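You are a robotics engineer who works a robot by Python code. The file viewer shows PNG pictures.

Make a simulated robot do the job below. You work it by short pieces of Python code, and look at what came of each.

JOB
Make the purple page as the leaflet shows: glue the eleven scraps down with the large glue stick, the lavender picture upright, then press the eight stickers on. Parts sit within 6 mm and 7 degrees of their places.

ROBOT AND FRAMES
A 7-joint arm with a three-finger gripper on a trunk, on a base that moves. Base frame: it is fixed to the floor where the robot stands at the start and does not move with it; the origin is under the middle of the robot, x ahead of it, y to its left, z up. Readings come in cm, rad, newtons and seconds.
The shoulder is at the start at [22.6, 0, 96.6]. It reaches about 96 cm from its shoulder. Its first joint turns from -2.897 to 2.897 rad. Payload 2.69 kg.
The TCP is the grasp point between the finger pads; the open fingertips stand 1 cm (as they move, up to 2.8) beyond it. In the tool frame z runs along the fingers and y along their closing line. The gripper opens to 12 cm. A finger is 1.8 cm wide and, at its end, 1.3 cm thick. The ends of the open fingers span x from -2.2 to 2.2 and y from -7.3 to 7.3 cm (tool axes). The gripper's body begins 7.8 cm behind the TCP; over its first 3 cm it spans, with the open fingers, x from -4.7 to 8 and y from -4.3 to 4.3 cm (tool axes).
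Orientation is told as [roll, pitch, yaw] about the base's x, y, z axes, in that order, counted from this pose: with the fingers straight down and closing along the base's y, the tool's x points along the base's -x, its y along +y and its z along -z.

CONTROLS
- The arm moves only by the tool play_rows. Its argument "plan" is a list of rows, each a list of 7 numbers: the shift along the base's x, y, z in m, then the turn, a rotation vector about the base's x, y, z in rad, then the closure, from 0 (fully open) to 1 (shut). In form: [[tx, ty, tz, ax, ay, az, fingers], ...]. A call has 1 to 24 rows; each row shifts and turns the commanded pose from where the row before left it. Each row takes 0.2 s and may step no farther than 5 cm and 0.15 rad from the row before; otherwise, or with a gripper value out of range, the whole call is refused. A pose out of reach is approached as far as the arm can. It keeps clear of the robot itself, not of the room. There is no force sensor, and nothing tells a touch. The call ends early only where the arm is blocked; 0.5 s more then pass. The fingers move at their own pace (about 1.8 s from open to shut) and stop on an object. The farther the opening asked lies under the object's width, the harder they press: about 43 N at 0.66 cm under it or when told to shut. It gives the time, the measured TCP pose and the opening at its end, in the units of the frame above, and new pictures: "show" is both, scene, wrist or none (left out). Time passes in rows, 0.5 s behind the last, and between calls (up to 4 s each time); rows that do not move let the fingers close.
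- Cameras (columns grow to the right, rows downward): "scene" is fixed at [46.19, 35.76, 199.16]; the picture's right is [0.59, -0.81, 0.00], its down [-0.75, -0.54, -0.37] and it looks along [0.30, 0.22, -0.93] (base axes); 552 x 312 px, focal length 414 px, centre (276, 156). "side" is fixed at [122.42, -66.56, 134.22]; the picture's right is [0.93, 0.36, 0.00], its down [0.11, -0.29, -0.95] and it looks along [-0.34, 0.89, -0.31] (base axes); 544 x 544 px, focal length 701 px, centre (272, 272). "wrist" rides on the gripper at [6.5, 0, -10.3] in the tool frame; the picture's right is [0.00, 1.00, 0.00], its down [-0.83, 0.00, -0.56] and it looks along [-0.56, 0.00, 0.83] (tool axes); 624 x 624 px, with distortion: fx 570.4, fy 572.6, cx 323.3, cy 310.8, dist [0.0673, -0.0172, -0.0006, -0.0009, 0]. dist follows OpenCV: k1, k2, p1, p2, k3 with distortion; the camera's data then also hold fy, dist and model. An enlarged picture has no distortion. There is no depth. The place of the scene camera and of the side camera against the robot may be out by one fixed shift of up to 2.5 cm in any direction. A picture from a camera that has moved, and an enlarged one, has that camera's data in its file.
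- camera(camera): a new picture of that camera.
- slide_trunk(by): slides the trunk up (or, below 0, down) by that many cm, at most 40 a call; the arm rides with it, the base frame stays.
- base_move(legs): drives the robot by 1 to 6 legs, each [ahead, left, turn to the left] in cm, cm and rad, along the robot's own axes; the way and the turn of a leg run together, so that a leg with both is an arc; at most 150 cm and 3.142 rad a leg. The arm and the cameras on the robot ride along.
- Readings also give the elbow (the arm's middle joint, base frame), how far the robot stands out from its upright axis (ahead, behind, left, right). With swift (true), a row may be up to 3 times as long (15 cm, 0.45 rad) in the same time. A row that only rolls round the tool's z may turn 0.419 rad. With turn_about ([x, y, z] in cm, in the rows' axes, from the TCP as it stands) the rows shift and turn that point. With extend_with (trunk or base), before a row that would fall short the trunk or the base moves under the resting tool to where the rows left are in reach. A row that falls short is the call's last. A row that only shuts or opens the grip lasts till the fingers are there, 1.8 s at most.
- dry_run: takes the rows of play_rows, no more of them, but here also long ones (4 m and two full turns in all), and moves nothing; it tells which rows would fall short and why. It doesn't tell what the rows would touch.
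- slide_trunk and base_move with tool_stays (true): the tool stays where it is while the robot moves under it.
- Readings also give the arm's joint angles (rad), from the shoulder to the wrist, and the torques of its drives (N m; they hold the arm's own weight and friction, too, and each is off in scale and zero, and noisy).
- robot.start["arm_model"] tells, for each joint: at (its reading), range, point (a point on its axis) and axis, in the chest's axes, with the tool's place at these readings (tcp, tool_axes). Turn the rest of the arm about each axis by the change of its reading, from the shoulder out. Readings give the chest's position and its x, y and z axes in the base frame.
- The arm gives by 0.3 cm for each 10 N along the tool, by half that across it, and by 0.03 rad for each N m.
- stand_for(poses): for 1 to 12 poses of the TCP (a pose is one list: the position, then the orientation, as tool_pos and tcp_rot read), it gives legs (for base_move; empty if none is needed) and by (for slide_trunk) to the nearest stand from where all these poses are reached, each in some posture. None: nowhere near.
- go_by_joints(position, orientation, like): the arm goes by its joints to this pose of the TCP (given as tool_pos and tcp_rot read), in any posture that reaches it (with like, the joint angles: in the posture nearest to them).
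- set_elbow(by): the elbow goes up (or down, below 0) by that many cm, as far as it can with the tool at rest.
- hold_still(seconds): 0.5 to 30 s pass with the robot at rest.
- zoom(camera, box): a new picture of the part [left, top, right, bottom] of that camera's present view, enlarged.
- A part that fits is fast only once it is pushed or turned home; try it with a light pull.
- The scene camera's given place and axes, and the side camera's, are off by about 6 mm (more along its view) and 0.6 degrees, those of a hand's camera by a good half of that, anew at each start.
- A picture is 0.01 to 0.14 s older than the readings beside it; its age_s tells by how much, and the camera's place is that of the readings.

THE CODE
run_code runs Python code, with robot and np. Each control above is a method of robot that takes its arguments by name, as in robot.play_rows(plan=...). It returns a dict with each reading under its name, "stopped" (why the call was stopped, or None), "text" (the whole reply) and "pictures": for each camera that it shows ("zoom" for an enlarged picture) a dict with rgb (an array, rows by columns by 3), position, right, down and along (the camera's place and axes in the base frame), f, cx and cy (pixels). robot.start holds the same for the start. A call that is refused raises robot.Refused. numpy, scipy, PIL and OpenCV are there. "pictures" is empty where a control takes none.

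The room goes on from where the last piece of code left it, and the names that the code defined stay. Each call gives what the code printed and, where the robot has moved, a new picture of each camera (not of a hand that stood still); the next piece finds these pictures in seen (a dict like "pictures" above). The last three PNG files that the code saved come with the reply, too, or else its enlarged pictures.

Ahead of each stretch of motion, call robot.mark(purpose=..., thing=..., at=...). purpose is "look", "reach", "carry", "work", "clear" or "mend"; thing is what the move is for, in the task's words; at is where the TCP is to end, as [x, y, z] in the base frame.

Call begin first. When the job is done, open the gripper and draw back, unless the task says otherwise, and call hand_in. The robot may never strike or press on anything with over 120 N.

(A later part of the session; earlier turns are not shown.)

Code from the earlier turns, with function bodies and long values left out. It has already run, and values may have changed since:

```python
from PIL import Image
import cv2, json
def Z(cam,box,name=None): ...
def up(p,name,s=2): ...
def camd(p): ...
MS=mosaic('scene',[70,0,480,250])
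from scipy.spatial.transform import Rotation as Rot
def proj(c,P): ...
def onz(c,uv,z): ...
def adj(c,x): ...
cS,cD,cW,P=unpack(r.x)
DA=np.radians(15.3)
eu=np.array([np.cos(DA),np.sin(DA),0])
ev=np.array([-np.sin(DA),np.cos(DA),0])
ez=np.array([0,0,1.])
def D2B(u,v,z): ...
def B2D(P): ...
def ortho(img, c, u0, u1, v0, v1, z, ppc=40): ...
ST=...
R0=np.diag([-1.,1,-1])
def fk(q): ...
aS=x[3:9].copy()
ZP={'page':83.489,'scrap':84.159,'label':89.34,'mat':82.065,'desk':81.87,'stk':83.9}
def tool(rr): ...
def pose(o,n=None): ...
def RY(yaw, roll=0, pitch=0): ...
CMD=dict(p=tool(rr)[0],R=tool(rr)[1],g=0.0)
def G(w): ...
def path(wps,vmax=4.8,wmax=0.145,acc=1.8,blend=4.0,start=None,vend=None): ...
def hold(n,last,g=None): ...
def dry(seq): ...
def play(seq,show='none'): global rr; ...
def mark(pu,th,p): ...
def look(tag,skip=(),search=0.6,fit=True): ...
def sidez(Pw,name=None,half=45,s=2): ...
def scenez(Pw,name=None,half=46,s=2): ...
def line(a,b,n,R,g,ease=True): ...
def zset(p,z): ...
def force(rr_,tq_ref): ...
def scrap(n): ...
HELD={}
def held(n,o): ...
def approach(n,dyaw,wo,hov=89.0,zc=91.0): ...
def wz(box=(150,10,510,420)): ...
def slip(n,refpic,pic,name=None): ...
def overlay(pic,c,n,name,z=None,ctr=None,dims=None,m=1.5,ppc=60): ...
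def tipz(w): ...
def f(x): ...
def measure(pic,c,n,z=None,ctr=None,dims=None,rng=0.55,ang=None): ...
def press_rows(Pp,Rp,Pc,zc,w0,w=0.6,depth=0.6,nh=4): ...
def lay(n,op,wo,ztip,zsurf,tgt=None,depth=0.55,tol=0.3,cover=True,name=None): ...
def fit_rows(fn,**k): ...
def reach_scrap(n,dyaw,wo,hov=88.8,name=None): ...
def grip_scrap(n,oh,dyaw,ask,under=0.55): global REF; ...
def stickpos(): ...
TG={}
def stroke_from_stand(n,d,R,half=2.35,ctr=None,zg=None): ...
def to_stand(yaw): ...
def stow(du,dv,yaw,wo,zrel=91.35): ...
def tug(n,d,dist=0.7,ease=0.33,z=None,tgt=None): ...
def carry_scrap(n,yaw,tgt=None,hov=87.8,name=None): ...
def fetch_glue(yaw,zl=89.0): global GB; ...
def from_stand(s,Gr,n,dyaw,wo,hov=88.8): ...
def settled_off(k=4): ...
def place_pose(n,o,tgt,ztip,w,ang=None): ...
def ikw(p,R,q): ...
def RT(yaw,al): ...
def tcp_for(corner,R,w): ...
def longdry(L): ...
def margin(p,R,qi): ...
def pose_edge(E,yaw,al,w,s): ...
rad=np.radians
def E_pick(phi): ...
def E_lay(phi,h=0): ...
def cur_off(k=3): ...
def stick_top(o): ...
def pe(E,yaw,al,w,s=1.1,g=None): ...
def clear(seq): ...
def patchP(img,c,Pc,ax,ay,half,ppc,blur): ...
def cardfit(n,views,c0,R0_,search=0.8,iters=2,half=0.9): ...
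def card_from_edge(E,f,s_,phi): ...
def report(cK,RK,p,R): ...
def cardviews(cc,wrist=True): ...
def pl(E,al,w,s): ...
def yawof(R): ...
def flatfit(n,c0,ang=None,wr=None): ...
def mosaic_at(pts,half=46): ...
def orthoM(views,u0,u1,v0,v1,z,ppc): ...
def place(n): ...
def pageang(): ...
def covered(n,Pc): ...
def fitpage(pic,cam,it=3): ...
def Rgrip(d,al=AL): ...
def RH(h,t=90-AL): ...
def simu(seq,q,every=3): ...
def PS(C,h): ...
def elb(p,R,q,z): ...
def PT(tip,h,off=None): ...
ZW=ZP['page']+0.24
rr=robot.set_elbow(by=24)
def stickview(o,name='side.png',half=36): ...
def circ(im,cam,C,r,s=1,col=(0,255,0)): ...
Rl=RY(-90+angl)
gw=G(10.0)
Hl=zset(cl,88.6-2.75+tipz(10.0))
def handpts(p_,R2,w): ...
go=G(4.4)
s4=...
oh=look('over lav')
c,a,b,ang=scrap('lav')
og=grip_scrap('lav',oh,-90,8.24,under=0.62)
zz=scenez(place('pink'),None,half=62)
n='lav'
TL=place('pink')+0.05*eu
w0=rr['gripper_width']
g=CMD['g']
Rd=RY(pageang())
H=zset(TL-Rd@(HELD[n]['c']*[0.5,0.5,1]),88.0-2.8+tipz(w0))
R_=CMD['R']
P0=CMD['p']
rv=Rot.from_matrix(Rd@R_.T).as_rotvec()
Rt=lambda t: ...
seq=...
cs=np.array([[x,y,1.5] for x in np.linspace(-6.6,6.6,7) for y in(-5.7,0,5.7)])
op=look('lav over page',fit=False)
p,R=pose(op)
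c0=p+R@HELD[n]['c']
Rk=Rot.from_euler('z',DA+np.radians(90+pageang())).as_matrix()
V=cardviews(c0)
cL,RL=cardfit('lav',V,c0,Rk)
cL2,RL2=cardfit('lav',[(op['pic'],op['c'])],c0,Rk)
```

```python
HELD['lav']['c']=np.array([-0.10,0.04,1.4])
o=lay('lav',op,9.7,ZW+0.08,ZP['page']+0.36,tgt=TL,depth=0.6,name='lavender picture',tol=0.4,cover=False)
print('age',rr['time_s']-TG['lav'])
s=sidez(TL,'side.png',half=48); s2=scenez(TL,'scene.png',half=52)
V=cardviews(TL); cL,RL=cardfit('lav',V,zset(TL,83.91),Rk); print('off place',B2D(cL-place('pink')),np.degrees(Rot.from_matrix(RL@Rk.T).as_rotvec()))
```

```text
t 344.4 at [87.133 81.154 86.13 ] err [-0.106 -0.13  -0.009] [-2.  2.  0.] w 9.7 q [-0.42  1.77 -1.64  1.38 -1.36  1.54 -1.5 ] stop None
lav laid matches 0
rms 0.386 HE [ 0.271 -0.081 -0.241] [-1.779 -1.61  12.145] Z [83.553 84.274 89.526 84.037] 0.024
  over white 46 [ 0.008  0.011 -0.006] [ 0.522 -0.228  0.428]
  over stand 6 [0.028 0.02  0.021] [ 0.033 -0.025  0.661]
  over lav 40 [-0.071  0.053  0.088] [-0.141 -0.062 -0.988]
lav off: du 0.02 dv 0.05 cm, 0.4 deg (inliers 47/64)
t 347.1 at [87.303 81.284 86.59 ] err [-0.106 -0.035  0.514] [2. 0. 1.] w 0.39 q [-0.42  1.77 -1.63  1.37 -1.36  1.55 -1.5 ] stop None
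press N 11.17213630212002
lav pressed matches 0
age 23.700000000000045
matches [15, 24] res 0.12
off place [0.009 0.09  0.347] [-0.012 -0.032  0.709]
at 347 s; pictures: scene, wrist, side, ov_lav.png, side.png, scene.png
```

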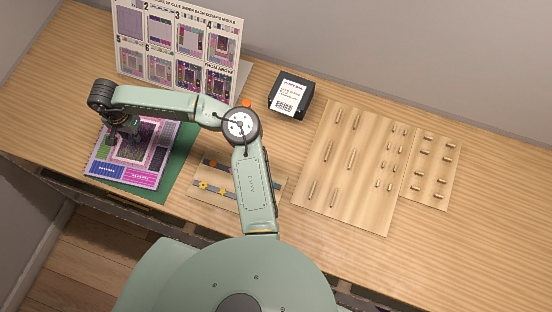

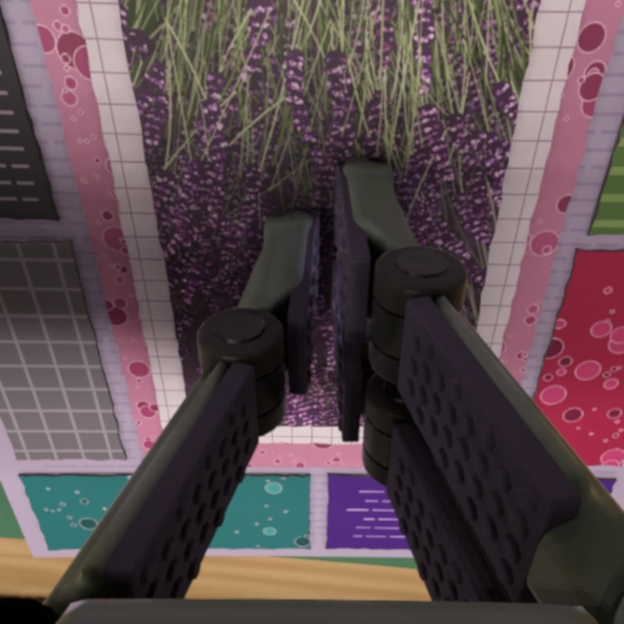

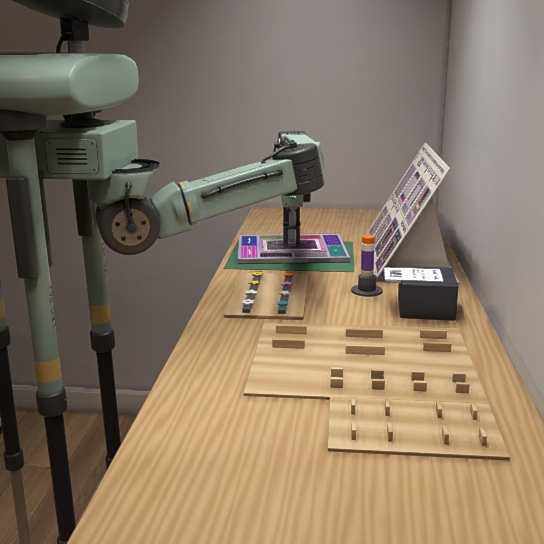

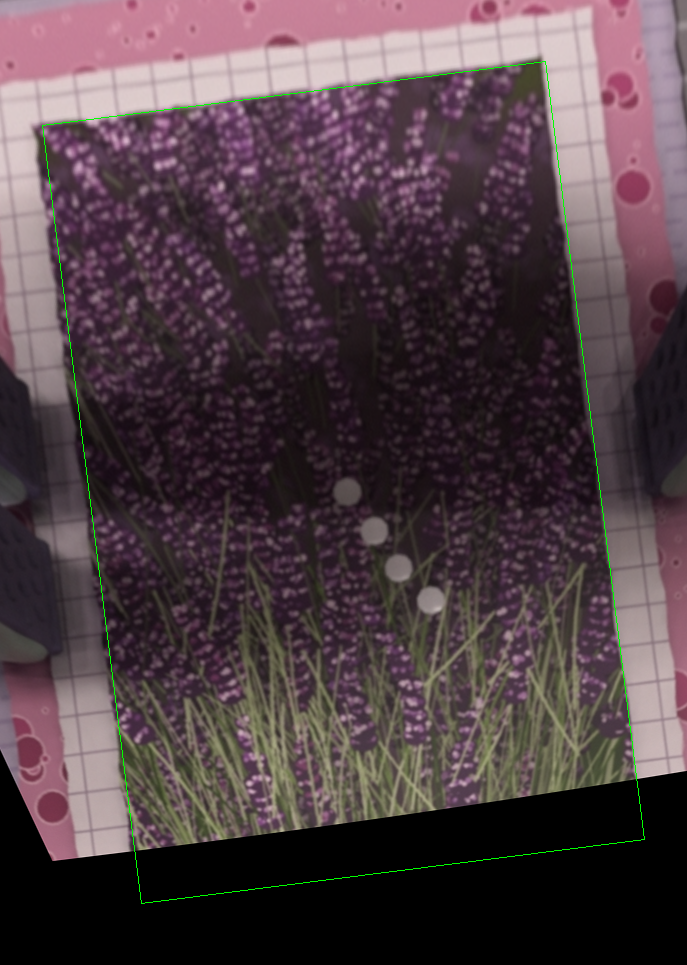

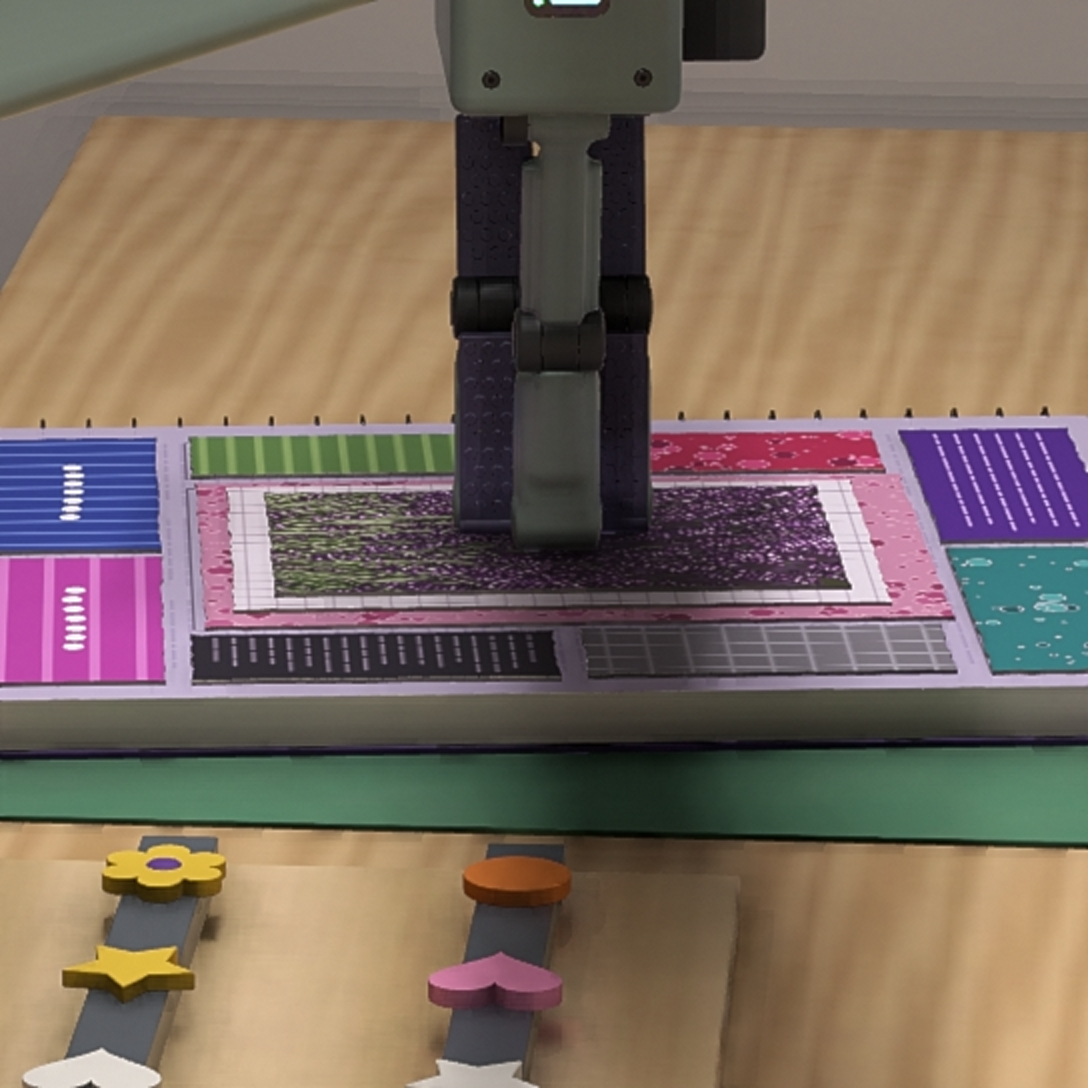

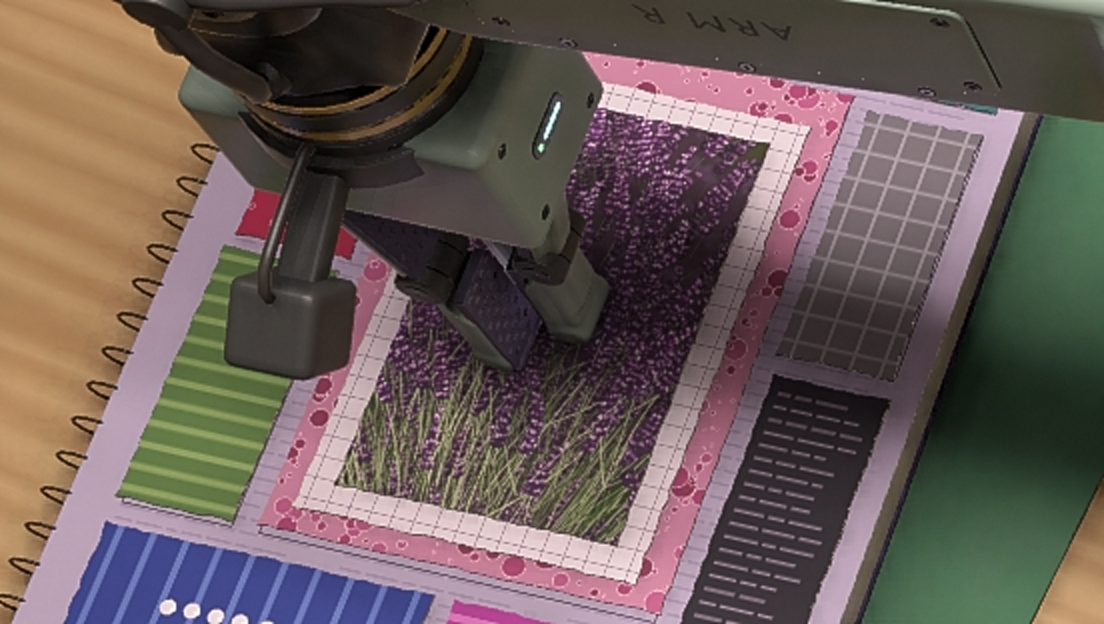

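```python
o=tug('lav',ev,dist=0.7,z=ZP['page']+0.36,tgt=TL)
V=cardviews(TL); cL3,RL3=cardfit('lav',V,cL,RL); print('moved',B2D(cL3-cL),np.degrees(Rot.from_matrix(RL3@RL.T).as_rotvec()))
# plan pushing the notebook back onto its mat
def Rtilt(yaw,tu,tv):
    z=np.tan(rad(tu))*eu+np.tan(rad(tv))*ev-ez; z/=np.linalg.norm(z); R=RY(yaw); a=np.cross(R[:,2],z); return Rot.from_rotvec(a/np.linalg.norm(a)*np.arccos(R[:,2]@z)).as_matrix()@R
Rp=Rtilt(3,15,14); tips=np.array([[x,y,2.57] for x,y in[(-.9,-.3),(.9,-.3),(-.9,-1.0),(.9,-1.0),(-2.2,.3),(2.2,.3),(-2.2,1.0),(2.2,1.0)]])@Rp.T; print(B2D(tips).round(2))
back=Rp@np.array([0,-1.35,1.9]); print(B2D(back))
zT=82.4-tips[:,2].min(); uP=94.8
PA_=zset(D2B(uP,95.4,0)-back,zT); print(B2D(PA_))
seq=path([(zset(CMD['p']+0.15*(PA_-CMD['p']),88.8),CMD['R'],1.0),(zset(PA_,88.6),Rp,1.0),(PA_,Rp,1.0)],vmax=4,acc=1.3,blend=2)
simu(seq,np.array(rr['joint angles']),3); dry(seq+line(PA_,PA_-5*ev,6,Rp,1.0))
```

```text
t 348.2 at [87.39  81.716 86.54 ] err [-0.019 -0.302  0.134] [-1. -1. -1.] w 0.06 q [-0.44  1.77 -1.64  1.34 -1.36  1.56 -1.51] stop None
lav tug matches 0
hand moved [ 0.088  0.415 -0.104]
matches [16, 28] res 0.13
moved [0.001 0.    0.   ] [-0.02  -0.02  -0.018]
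[[ 1.54  0.33 -2.24]
 [-0.2   0.29 -2.72]
 [ 1.6  -0.35 -2.4 ]
 [-0.14 -0.39 -2.87]
 [ 2.74  0.94 -1.77]
 [-1.5   0.85 -2.93]
 [ 2.69  1.62 -1.61]
 [-1.56  1.53 -2.77]]
[ 0.587 -0.867 -2.082]
[94.213 96.267 85.327]
0 [87.6 82.4 86.9] q [-0.45  1.77 -1.64  1.3  -1.36  1.56 -1.53] e 0.00 dq 0.04 elb [ 90.  46. 110.] wr [ 88.  82. 110.]
3 [90.7 88.9 88.7] q [-0.6   1.78 -1.67  1.05 -1.44  1.5  -1.6 ] e 0.00 dq 0.09 elb [ 87.  51. 110.] wr [ 88.  87. 112.]
6 [94.2 96.3 87.3] q [-0.76  1.74 -1.74  0.79 -1.59  1.33 -1.63] e 0.00 dq 0.05 elb [ 84.  55. 109.] wr [ 88.  91. 109.]
8 [94.2 96.3 85.3] q [-0.76  1.71 -1.75  0.8  -1.6   1.3  -1.62] e 0.00 dq 0.01 elb [ 84.  55. 108.] wr [ 88.  91. 107.]
15 rows: every row is in reach
at 348 s; pictures: scene, wrist, side, tug.png
```

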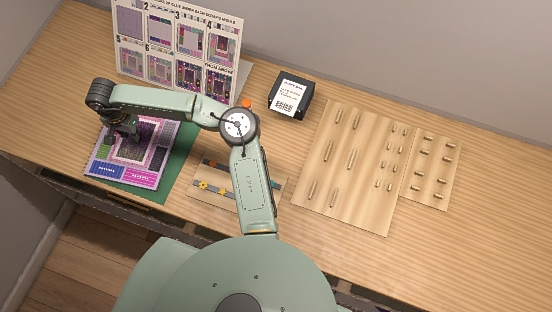

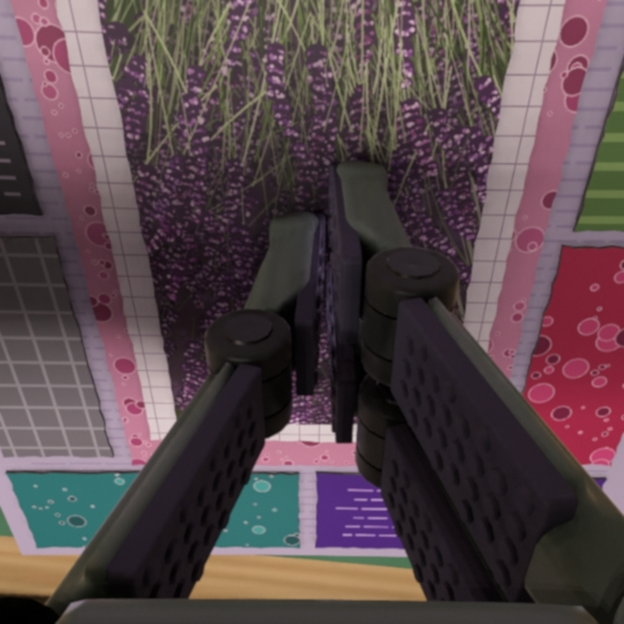

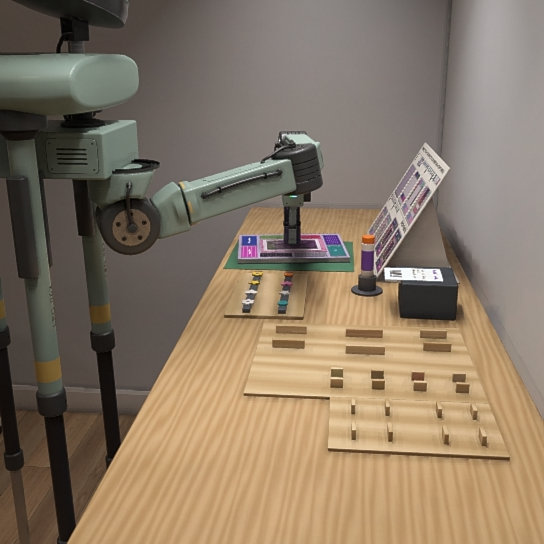

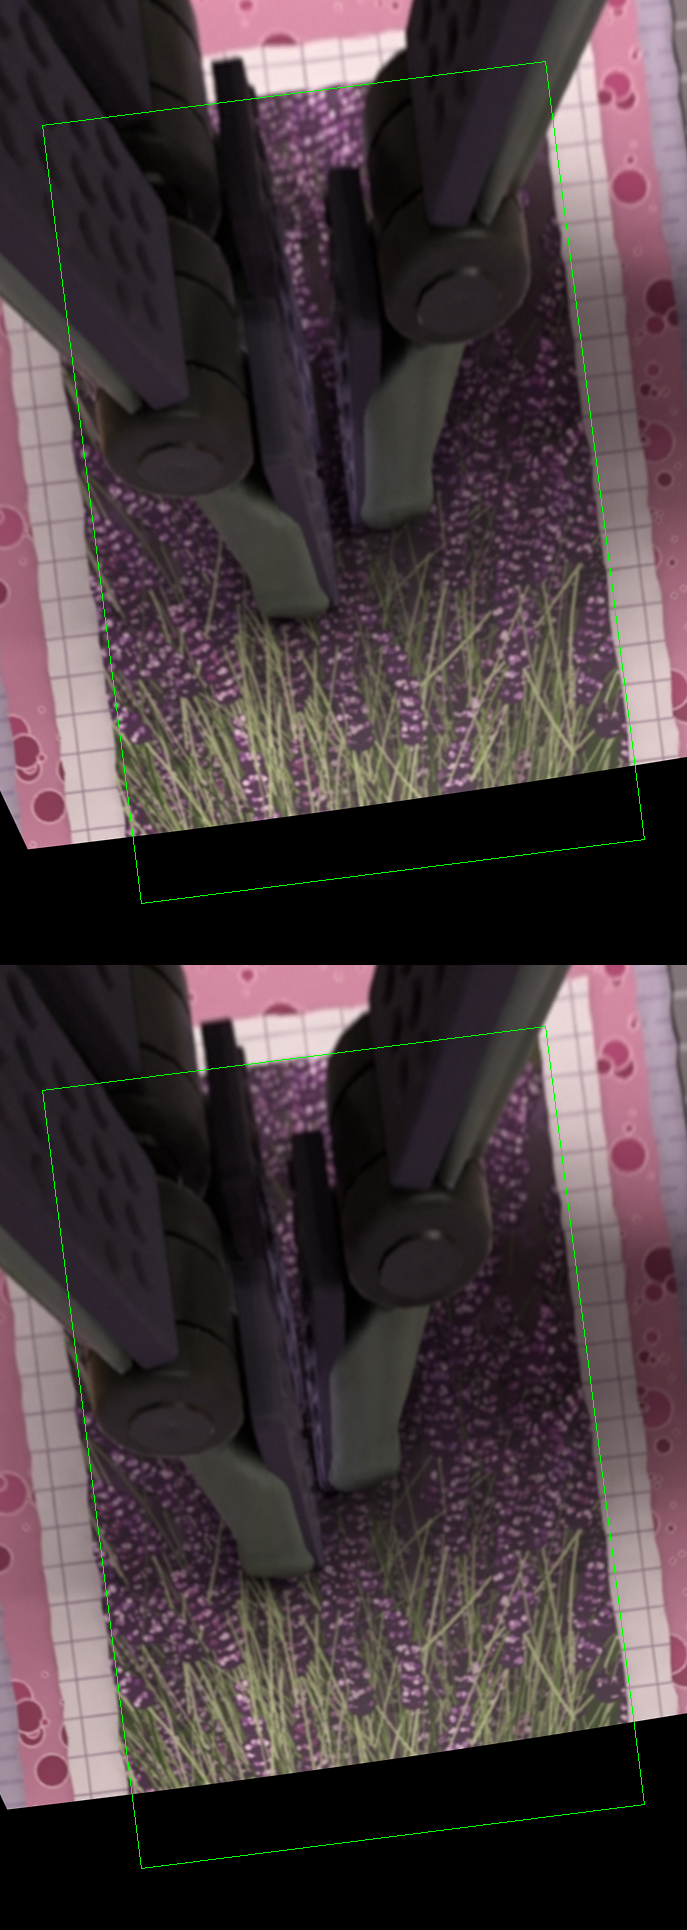

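```python
offm=D2B(-0.1,-0.15,-0.03); PA2=PA_-offm
seq=path([(zset(CMD['p']+0.1*(PA2-CMD['p']),88.8),CMD['R'],1.0),(zset(PA2+0.3*ev,88.8),Rp,1.0),(PA2,Rp,1.0)],vmax=4,acc=1.2,blend=1.8)
PB=PA2-4.7*ev
mark('mend','notebook with the purple page',PB); play(seq); tq0=np.array(rr['joint torques'])
a=sidez(D2B(94.8,94,84),None,half=22)
play(path([(PB,Rp,1.0)],vmax=0.75,acc=0.4))
J,d=force(rr,tq0); print('F',B2D(-np.linalg.lstsq(J[:6],d[:6],rcond=None)[0]))
zz=scenez(D2B(87.4,79,83.7),'scene.png',half=80); cz=adj(camd(zz),aS)
Image.fromarray(ortho(zz['rgb'],cz,70,106,62,98,ZP['page']+0.1,26)).save('o.png')
```

```text
t 350.5 at [94.208 96.18  85.34 ] err [-0.104 -0.237 -0.017] [-3. -1. -1.] w 0.0 q [-0.76  1.71 -1.74  0.8  -1.61  1.31 -1.62] stop None
t 352.6 at [94.141 91.802 85.37 ] err [-0.172  0.085  0.013] [ 5.  0. -1.] w 0.0 q [-0.58  1.76 -1.74  1.12 -1.62  1.29 -1.48] stop None
F [1.204 3.118 4.481]
at 353 s; pictures: scene, wrist, side, scene.png, o.png
```

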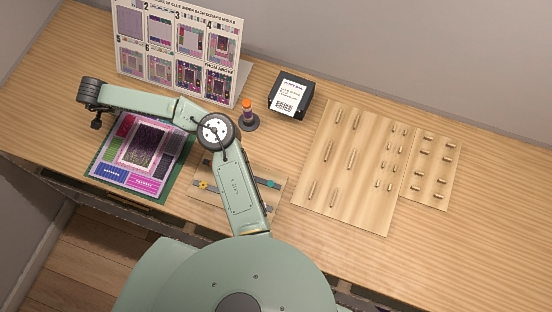

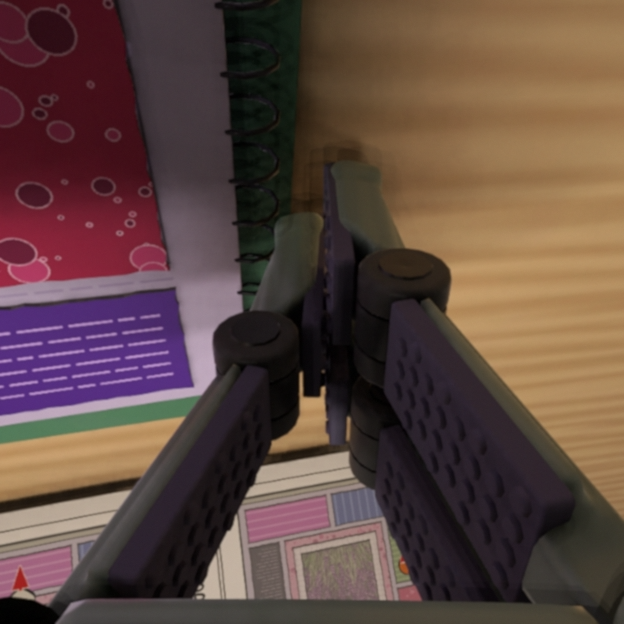

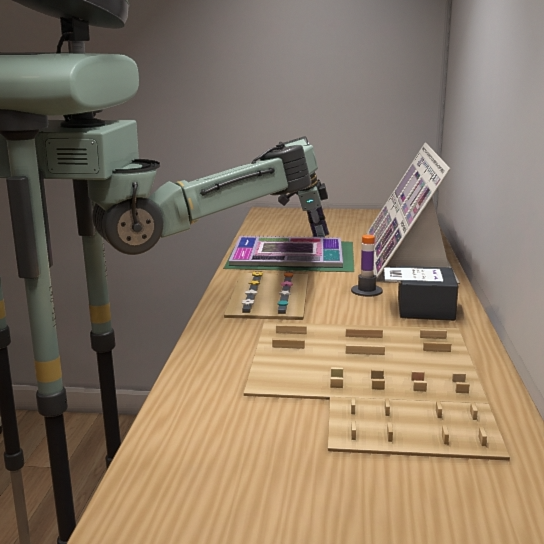

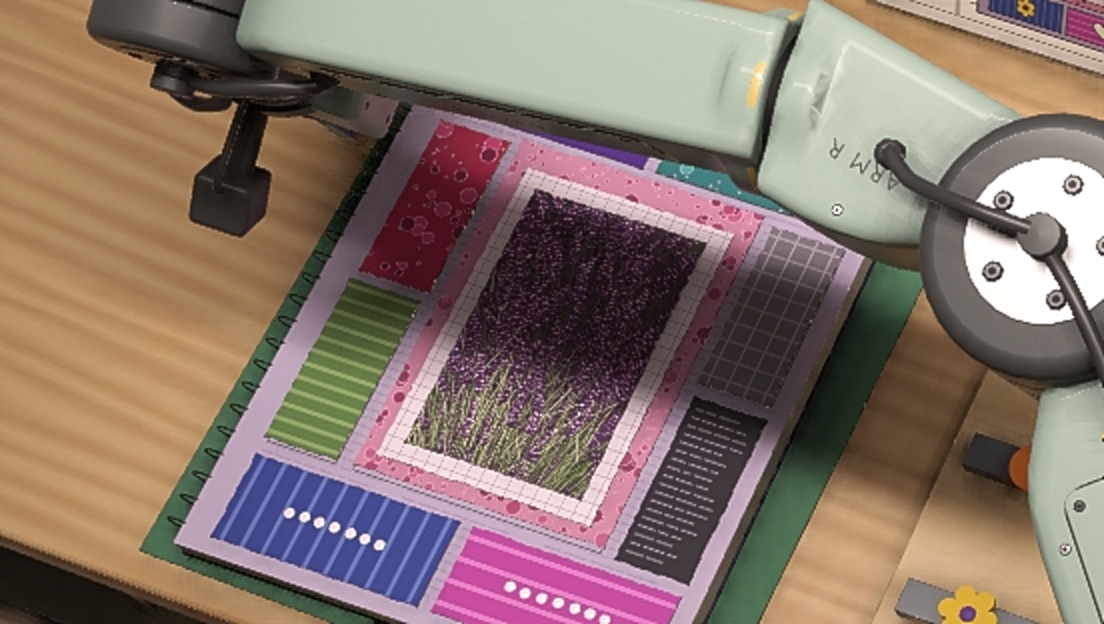

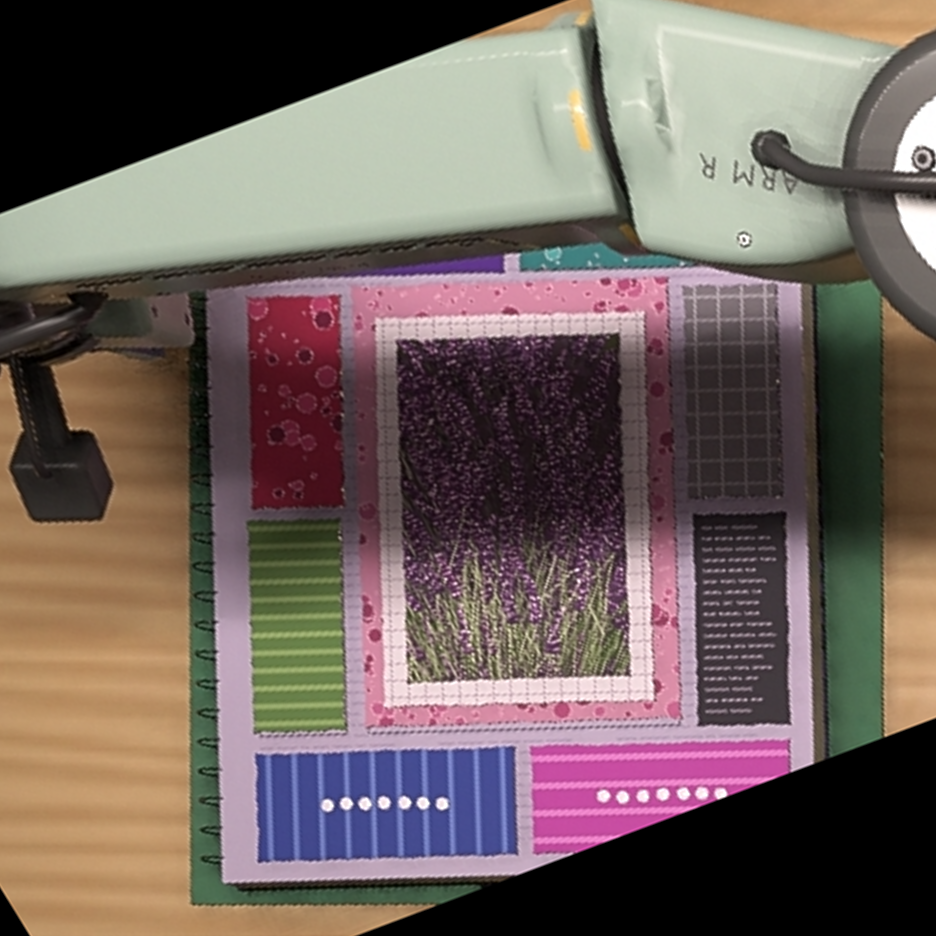

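```python
TP=dict(d=D2B(-1.05,0.5,0),a=1.4)
zz=scenez(D2B(86.4,78.2,83.7),None,half=62); fitpage(zz,adj(camd(zz),aS))
for n in ['red','green','black','blue','grey']: measure(zz,adj(camd(zz),aS),n,rng=0.25)
im=ortho(MS['rgb'],cS,77.5,92,33,60,ZP['stk'],50); Image.fromarray(im).save('o.png')
print({k:B2D(onz(cS,ST[k][0],ZP['stk'])[0]).round(2).tolist() for k in ST})
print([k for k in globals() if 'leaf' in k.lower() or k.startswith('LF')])
z=Z('scene',[196,55,246,110]); up(z,'leaf.png',2)
```

```text
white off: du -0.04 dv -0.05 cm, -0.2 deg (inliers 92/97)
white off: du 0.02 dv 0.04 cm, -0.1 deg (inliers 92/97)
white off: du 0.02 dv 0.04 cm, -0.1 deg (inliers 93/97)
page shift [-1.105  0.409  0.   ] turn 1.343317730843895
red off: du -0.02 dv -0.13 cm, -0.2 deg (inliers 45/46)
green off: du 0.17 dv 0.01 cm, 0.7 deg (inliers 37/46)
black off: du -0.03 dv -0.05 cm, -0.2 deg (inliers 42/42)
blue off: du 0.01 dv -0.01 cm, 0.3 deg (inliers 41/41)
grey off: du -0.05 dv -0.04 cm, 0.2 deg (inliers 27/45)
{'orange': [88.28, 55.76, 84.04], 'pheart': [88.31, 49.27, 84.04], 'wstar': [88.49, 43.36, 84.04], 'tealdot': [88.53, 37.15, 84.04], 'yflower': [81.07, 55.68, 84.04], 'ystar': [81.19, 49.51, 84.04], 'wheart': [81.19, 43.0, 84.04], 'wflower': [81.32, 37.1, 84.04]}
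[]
at 353 s; pictures: o.png, leaf.png
```

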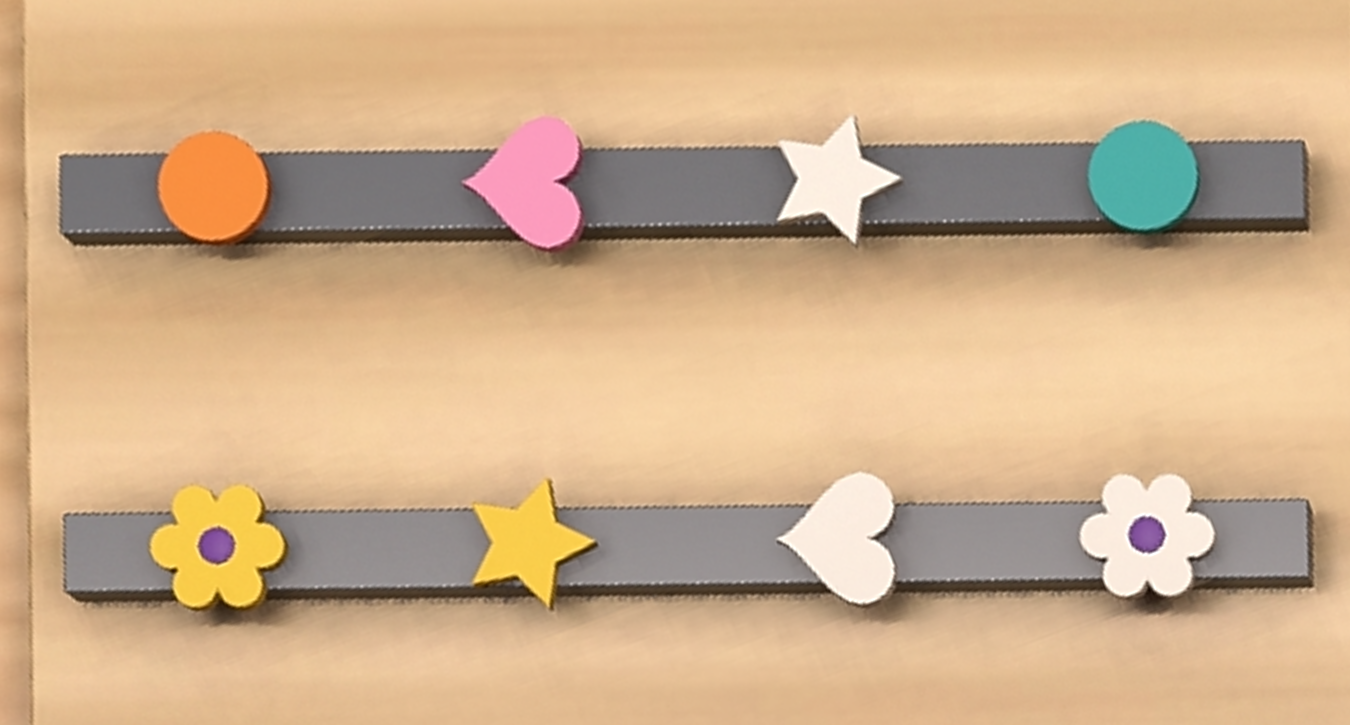

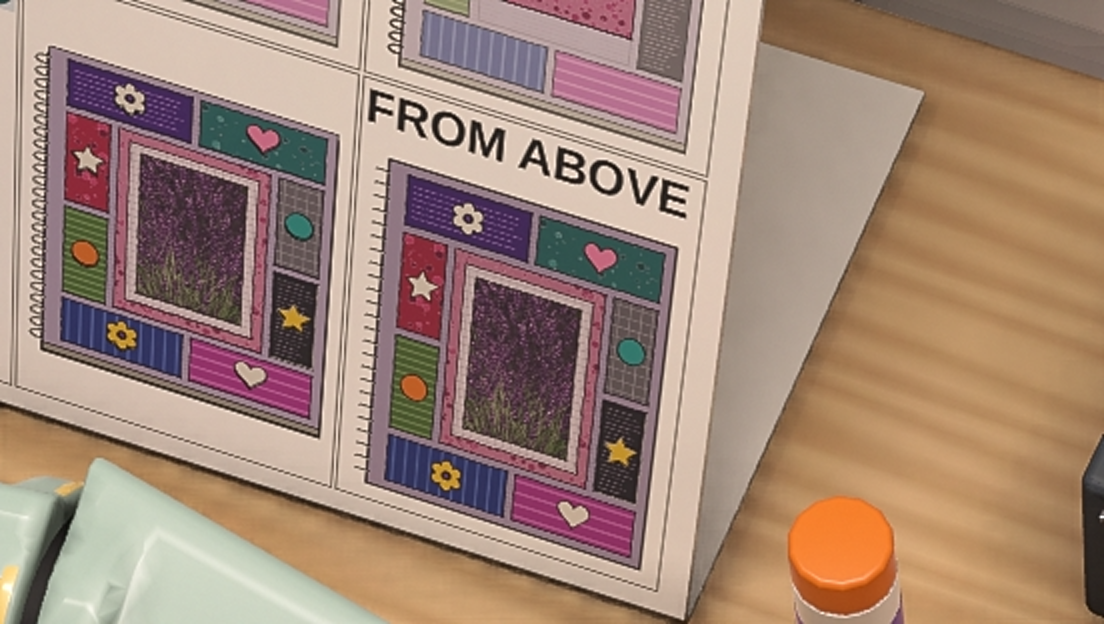

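```python
SK={'orange':dict(c=(88.28,55.72),w=2.2,dx=0.0,on='green',name='orange dot sticker'),
'wstar':dict(c=(88.40,43.33),w=2.54,dx=0.24,on='red',name='white star sticker'),
'pheart':dict(c=(88.34,49.56),w=2.62,dx=0.10,on='teal',name='pink heart sticker'),
'wflower':dict(c=(81.30,37.08),w=2.45,dx=0.0,on='purple',name='white flower sticker'),
'wheart':dict(c=(81.24,43.28),w=2.62,dx=0.10,on='magenta',name='white heart sticker'),
'yflower':dict(c=(81.08,55.66),w=2.45,dx=0.0,on='blue',name='yellow flower sticker'),
'ystar':dict(c=(81.14,49.46),w=2.54,dx=0.24,on='black',name='yellow star sticker'),
'tealdot':dict(c=(88.50,37.16),w=2.2,dx=0.0,on='grey',name='teal dot sticker')}
RA=0.6
def eul(R): return [float(v) for v in Rot.from_matrix(R@R0.T).as_euler('xyz')]
CH=np.array(rr['chest position'],float); CA=np.array(rr['chest axes'],float).T; sh_=CH+CA@fk(np.array(rr['joint angles']))[2][1]; print('shoulder',B2D(sh_))
for k,s in SK.items():
    P=D2B(*s['c'],86.1); Q=zset(place(s['on']),86.5)
    print(k,'pick %.1f place %.1f'%(np.linalg.norm(P+[0,0,23.5]-sh_),np.linalg.norm(Q+[0,0,23.5]-sh_)),B2D(Q).round(2))
poses=[[float(v) for v in D2B(*SK[k]['c'],86.0)]+eul(RY(-90)) for k in ('wflower','wheart','tealdot','ystar','yflower')]+[[float(v) for v in zset(place(n),z)]+eul(RY(1.5)) for n in ('purple','magenta','blue') for z in (86,89)]
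print(robot.stand_for(poses=poses)['text'])
for dz in (0,-8,-10,-12,-14):
    CHs=CH.copy(); CH=CHs+[0,0,dz]; out=[]
    for P,R_,qi in ((D2B(81.3,37.08,86.0),RY(-90),[1.2,1.8,-1.4,2.4,-1.3,1.6,-0.5]),(D2B(81.24,43.3,86.0),RY(-90),[1.0,1.8,-1.4,2.4,-1.3,1.6,-0.5]),(zset(place('purple'),89),RY(1.5),[-.5,1.8,-1.5,1.0,-1.4,1.6,-1.5])):
        m_,q_=margin(P,R_,np.array(qi)); out.append((round(m_,2),q_.round(2).tolist(),B2D(CH+CA@fk(q_)[2][3]).round(0).tolist()))
    print(dz,out); CH=CHs
```

```text
shoulder [ 59.91   27.933 103.042]
orange pick 40.2 place 62.9 [81.75 86.51 86.5 ]
wstar pick 33.0 place 66.7 [90.55 86.74 86.5 ]
pheart pick 36.3 place 59.3 [97.71 73.12 86.5 ]
wflower pick 24.2 place 67.6 [97.43 83.72 86.5 ]
wheart pick 27.1 place 47.7 [75.32 72.54 86.5 ]
yflower pick 35.5 place 57.7 [75.04 83.13 86.5 ]
ystar pick 30.9 place 47.7 [82.21 69.52 86.5 ]
tealdot pick 30.7 place 52.6 [91.   69.75 86.5 ]
legs: [[-7.5, 22.5, 0.0]]
by: 0.0
0 [(np.float64(-0.09), [0.94, 1.71, -1.32, 2.66, -1.29, 1.56, 0.15], [83.0, 1.0, 109.0]), (np.float64(-0.0), [0.68, 1.71, -1.36, 2.57, -1.32, 1.56, 0.33], [90.0, 8.0, 109.0]), (np.float64(0.39), [-0.53, 1.78, -1.67, 0.9, -1.35, 1.62, -1.75], [89.0, 49.0, 110.0])]
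-8 [(np.float64(0.01), [0.96, 1.8, -1.05, 2.56, -1.01, 1.65, 0.11], [82.0, 1.0, 105.0]), (np.float64(0.08), [0.69, 1.81, -1.11, 2.48, -1.06, 1.65, 0.29], [89.0, 8.0, 105.0]), (np.float64(0.28), [-0.59, 1.88, -1.67, 0.76, -1.28, 1.73, -1.81], [87.0, 50.0, 106.0])]
-10 [(np.float64(0.04), [0.96, 1.82, -1.0, 2.53, -0.95, 1.67, 0.1], [82.0, 1.0, 104.0]), (np.float64(0.12), [0.69, 1.83, -1.06, 2.45, -1.01, 1.67, 0.28], [88.0, 8.0, 104.0]), (np.float64(0.25), [-0.62, 1.91, -1.68, 0.71, -1.26, 1.76, -1.84], [86.0, 50.0, 105.0])]
-12 [(np.float64(0.08), [0.96, 1.85, -0.94, 2.49, -0.9, 1.69, 0.09], [82.0, 2.0, 103.0]), (np.float64(0.15), [0.69, 1.85, -1.01, 2.42, -0.96, 1.7, 0.27], [88.0, 8.0, 103.0]), (np.float64(0.22), [-0.65, 1.94, -1.71, 0.64, -1.24, 1.79, -1.87], [85.0, 51.0, 104.0])]
-14 [(np.float64(0.11), [0.96, 1.87, -0.9, 2.45, -0.85, 1.72, 0.07], [81.0, 2.0, 102.0]), (np.float64(0.19), [0.69, 1.88, -0.97, 2.38, -0.92, 1.72, 0.26], [88.0, 9.0, 102.0]), (np.float64(0.19), [-0.7, 1.97, -1.76, 0.55, -1.2, 1.82, -1.92], [83.0, 52.0, 103.0])]
at 353 s; pictures: scene, wrist, side
```

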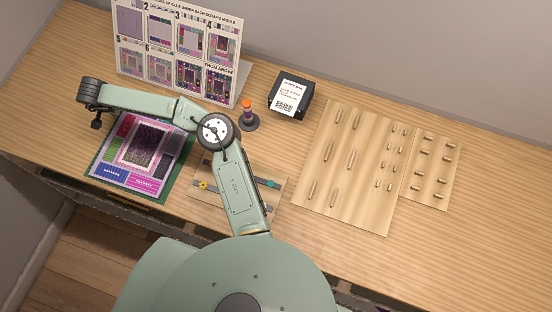

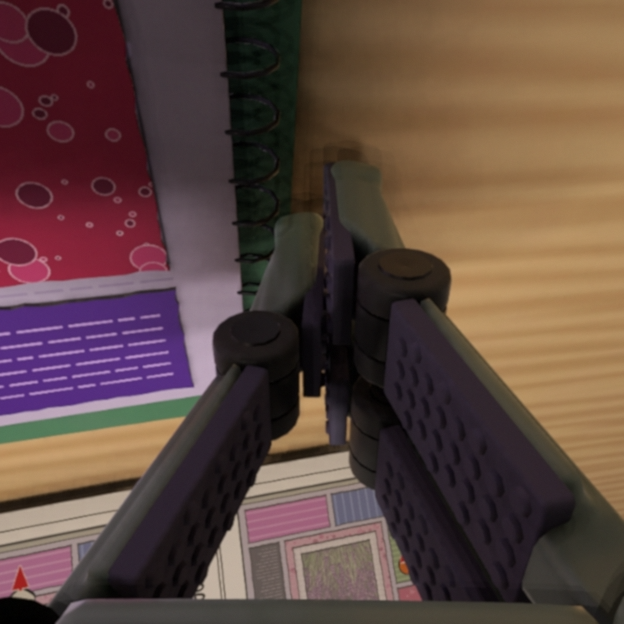

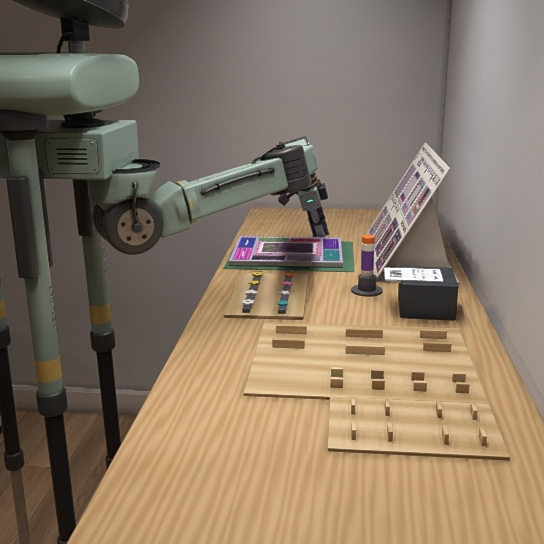

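```python
ZS=float(ZP['stk'])
def stkc(k): return D2B(*SK[k]['c'],ZS)
def stkfit(k,pic,cam,c0,ang0,search=0.6,angs=np.arange(-12,12.1,1.5),ppc=50,dbg=None):
    """sticker's centre and turn (deg, against its rack pose) from its silhouette colour, at the height of c0"""
    def P(img,cm,C,an,h):
        Rr=Rot.from_euler('z',DA+np.radians(an)).as_matrix(); return patchP_(img,cm,C,Rr[:,0],Rr[:,1],h,ppc)
    A=P(MS['rgb'],cS,stkc(k),0,1.6); M=SK[k]['mask']; best=None; sc=[]
    for an in angs:
        B=P(pic['rgb'],cam,c0,ang0+an,1.6+search); Bm=soft(k,B)
        s=cv2.matchTemplate(Bm,M,cv2.TM_CCOEFF_NORMED); j,i=np.unravel_index(s.argmax(),s.shape); sc.append(s[j,i])
        if best is None or s[j,i]>best[0]: best=(s[j,i],an,j,i,s.shape[0],B,Bm)
    v,an,j,i,n_,B,Bm=best; m=(n_-1)/2; Rr=Rot.from_euler('z',DA+np.radians(ang0+an)).as_matrix()
    if dbg is not None:
        im=B.copy(); cs_,_=cv2.findContours((M>0.5).astype(np.uint8),cv2.RETR_EXTERNAL,cv2.CHAIN_APPROX_NONE); cv2.drawContours(im,cs_,-1,(0,255,0),1,offset=(int(i),int(j))); dbg.append(np.hstack([im,np.repeat((Bm*255).astype(np.uint8)[:,:,None],3,2)]))
    return c0+Rr[:,0]*(j-m)/ppc+Rr[:,1]*(i-m)/ppc,ang0+an,v
def patchP_(img,cam,C,e1,e2,h,ppc):
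    t=np.arange(-int(round(h*ppc)),int(round(h*ppc))+1)/ppc; U,V=np.meshgrid(t,t,indexing='ij')
    uv=(proj(cam,C+U.reshape(-1,1)*e1+V.reshape(-1,1)*e2).reshape(len(t),len(t),2)-0.5).astype(np.float32); return cv2.remap(img,uv[...,0],uv[...,1],cv2.INTER_LINEAR)
def soft(k,B):
    L=np.log(B.astype(np.float32)+8); m=L.shape[0]//2; yy,xx=np.mgrid[:L.shape[0],:L.shape[1]]; r=np.hypot(yy-m,xx-m)
    ref=np.median(L[(r<36)&(r>(26 if 'flower' in k else 0))],0); D=L-ref; br=D.mean(2); ch=D-br[:,:,None]
    return np.exp(-(np.linalg.norm(ch,axis=2)/0.16)**2-(br/0.3)**2).astype(np.float32)
ims=[]
for k in SK:
    A=patchP_(MS['rgb'],cS,stkc(k),eu,ev,1.6,50); S_=soft(k,A); n_,lab=cv2.connectedComponents((S_>0.35).astype(np.uint8)); mk=lab==lab[80,110 if 'flower' in k else 80]
    SK[k]['mask']=cv2.GaussianBlur(mk.astype(np.float32),(0,0),1.0); ims.append(np.vstack([A,np.repeat((SK[k]['mask']*255).astype(np.uint8)[:,:,None],3,2)]))
Image.fromarray(np.hstack(ims)).save('m.png')
k='orange'; s=SK[k]; Rk_=RY(-90+RA); Hs=zset(stkc(k)+s['dx']*ev,88.2)-offm; go=G(s['w']+1.6); P0=CMD['p']; R_=CMD['R']
rv=Rot.from_matrix(Rk_@R_.T).as_rotvec(); Rt=lambda t: Rot.from_rotvec(rv*t).as_matrix()@R_
seq=[(P0+0.6*ev+[0,0,0.3],R_,1.0)]; seq+=path([(zset(P0+1.0*ev,89.8),R_,1.0),(zset(Hs,89.8),Rk_,go),(Hs,Rk_,go)],start=seq[-1],blend=2.5,acc=1.6)
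if 'every row' not in dry(seq): raise RuntimeError
mark('reach',s['name'],zset(Hs,86.1)); play(seq)
o1=look('over orange',fit=False); p,R=pose(o1); dbg=[]
c,an,v=stkfit(k,o1['pic'],o1['c'],stkc(k),0,angs=[0],dbg=dbg); print('seen-expected',B2D(c-stkc(k)),an,v,'off',B2D(p-CMD['p'])); Image.fromarray(dbg[0]).save('d.png')
zz=scenez(place('pink'),None,half=62); fitpage(zz,adj(camd(zz),aS),it=2)
```

```text
17 rows: every row is in reach
t 356.5 at [88.276 55.659 88.05 ] err [-0.104 -0.211 -0.18 ] [5. 4. 0.] w 3.81 q [ 0.33  1.88 -1.49  2.15 -1.27  1.47  0.23] stop None
over orange matches 1
seen-expected [-0.04  0.14  0.  ] 0 0.9879946 off [-0.155 -0.226 -0.146]
white off: du 0.02 dv 0.02 cm, -0.1 deg (inliers 94/96)
white off: du 0.02 dv 0.04 cm, -0.1 deg (inliers 93/97)
page shift [-1.106  0.39   0.   ] turn 1.3326759817047256
at 356 s; pictures: scene, wrist, side, m.png, d.png
```

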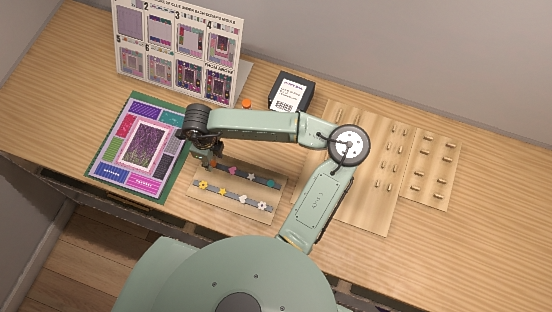

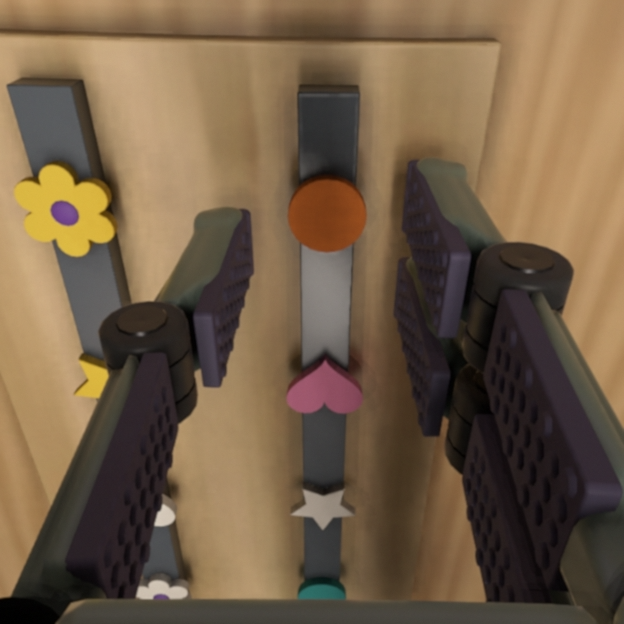

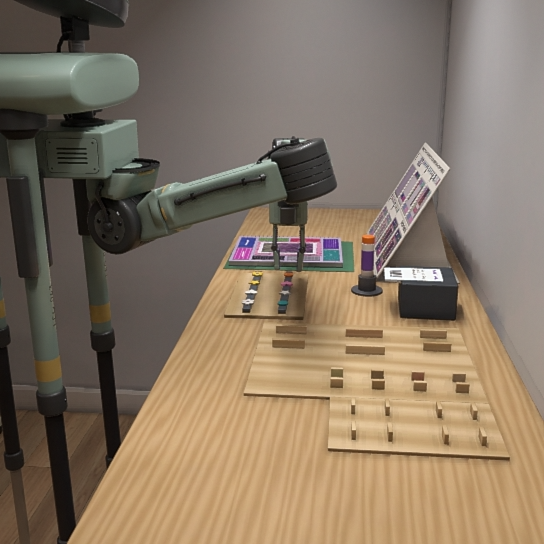

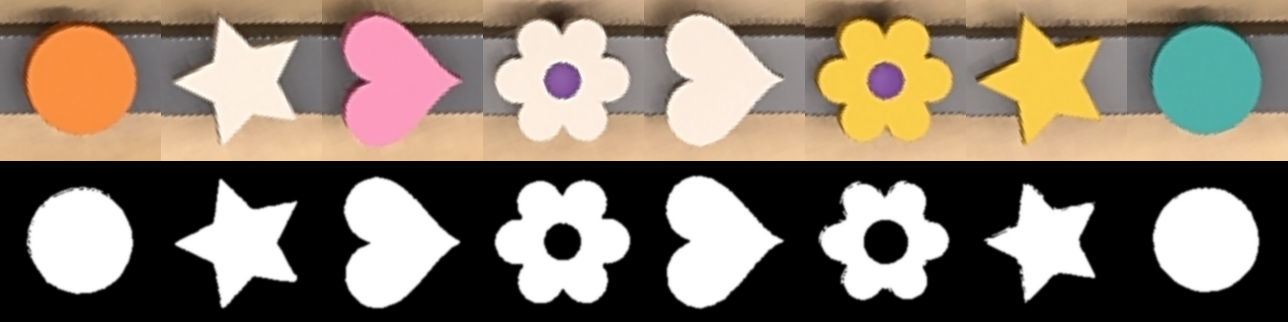

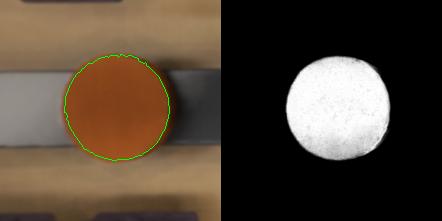

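```python
mark('reach','stickers',CMD['p']); pb,Rb=tool(rr)
rr=robot.base_move(legs=[[-8.5,8.5,0.0]],tool_stays=True); print(rr['text'])
p,R=tool(rr); print('moved',B2D(p-pb),Rot.from_matrix(R@Rb.T).as_rotvec()*1000,'err',B2D(p-CMD['p']))
CH=np.array(rr['chest position'],float); CA=np.array(rr['chest axes'],float).T; sh_=CH+CA@fk(np.array(rr['joint angles']))[2][1]; print('shoulder',B2D(sh_),'elbow',B2D(np.array(rr['elbow'])))
o2=look('over orange 2',fit=False); p,R=pose(o2)
for kk in ('orange','pheart','yflower','wstar'):
    for o_ in (o1,o2):
        c,an,v=stkfit(kk,o_['pic'],o_['c'],stkc(kk),0,angs=[0],search=1.0); print(kk,'seen-expected',B2D(c-stkc(kk)).round(2),round(float(v),2),end='   ')
    print()
```

```text
time_s: 359.4
tool_pos: [70.46, 76.98, 88.12]
tcp_rot: [-0.002, 0.004, -1.293]
gripper_width: 3.81
joint angles: [0.588, 1.833, -1.484, 2.089, -1.297, 1.511, -0.086]
joint torques: [0.12, 13.06, 8.7, -2.25, -0.07, 0.05, 0.04]
elbow: [73.73, 40.75, 112.77]
trunk travel left (down, up): [-60.8, 0.5]
robot x, y, heading: [18.41, 42.99, 0.26]
stands out: [63.5, 30.6, 30.6, 30.6]
chest position: [30.39, 46.37, 103.14]
chest axes: [[0.9667, 0.2561, 0.0001], [-0.2561, 0.9667, -0.0004], [-0.0002, 0.0003, 1.0]]
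moved [0.   0.   0.07] [-1.923 -0.548 -0.   ] err [-0.104 -0.211 -0.11 ]
shoulder [ 51.549  36.627 103.141] elbow [ 81.87  19.85 112.77]
over orange 2 matches 1
orange seen-expected [-0.04  0.14  0.  ] 0.99   orange seen-expected [-0.    0.02  0.  ] 0.92   
pheart seen-expected [-0.06  0.08  0.  ] 0.99   pheart seen-expected [ 0.04 -0.04  0.  ] 0.96   
yflower seen-expected [0.02 0.1  0.  ] 0.96   yflower seen-expected [ 0.06 -0.02  0.  ] 0.96   
wstar seen-expected [-0.06  0.14  0.  ] 0.98   wstar seen-expected [ 0.04 -0.08  0.  ] 0.97
at 359 s; pictures: scene, wrist, side
```

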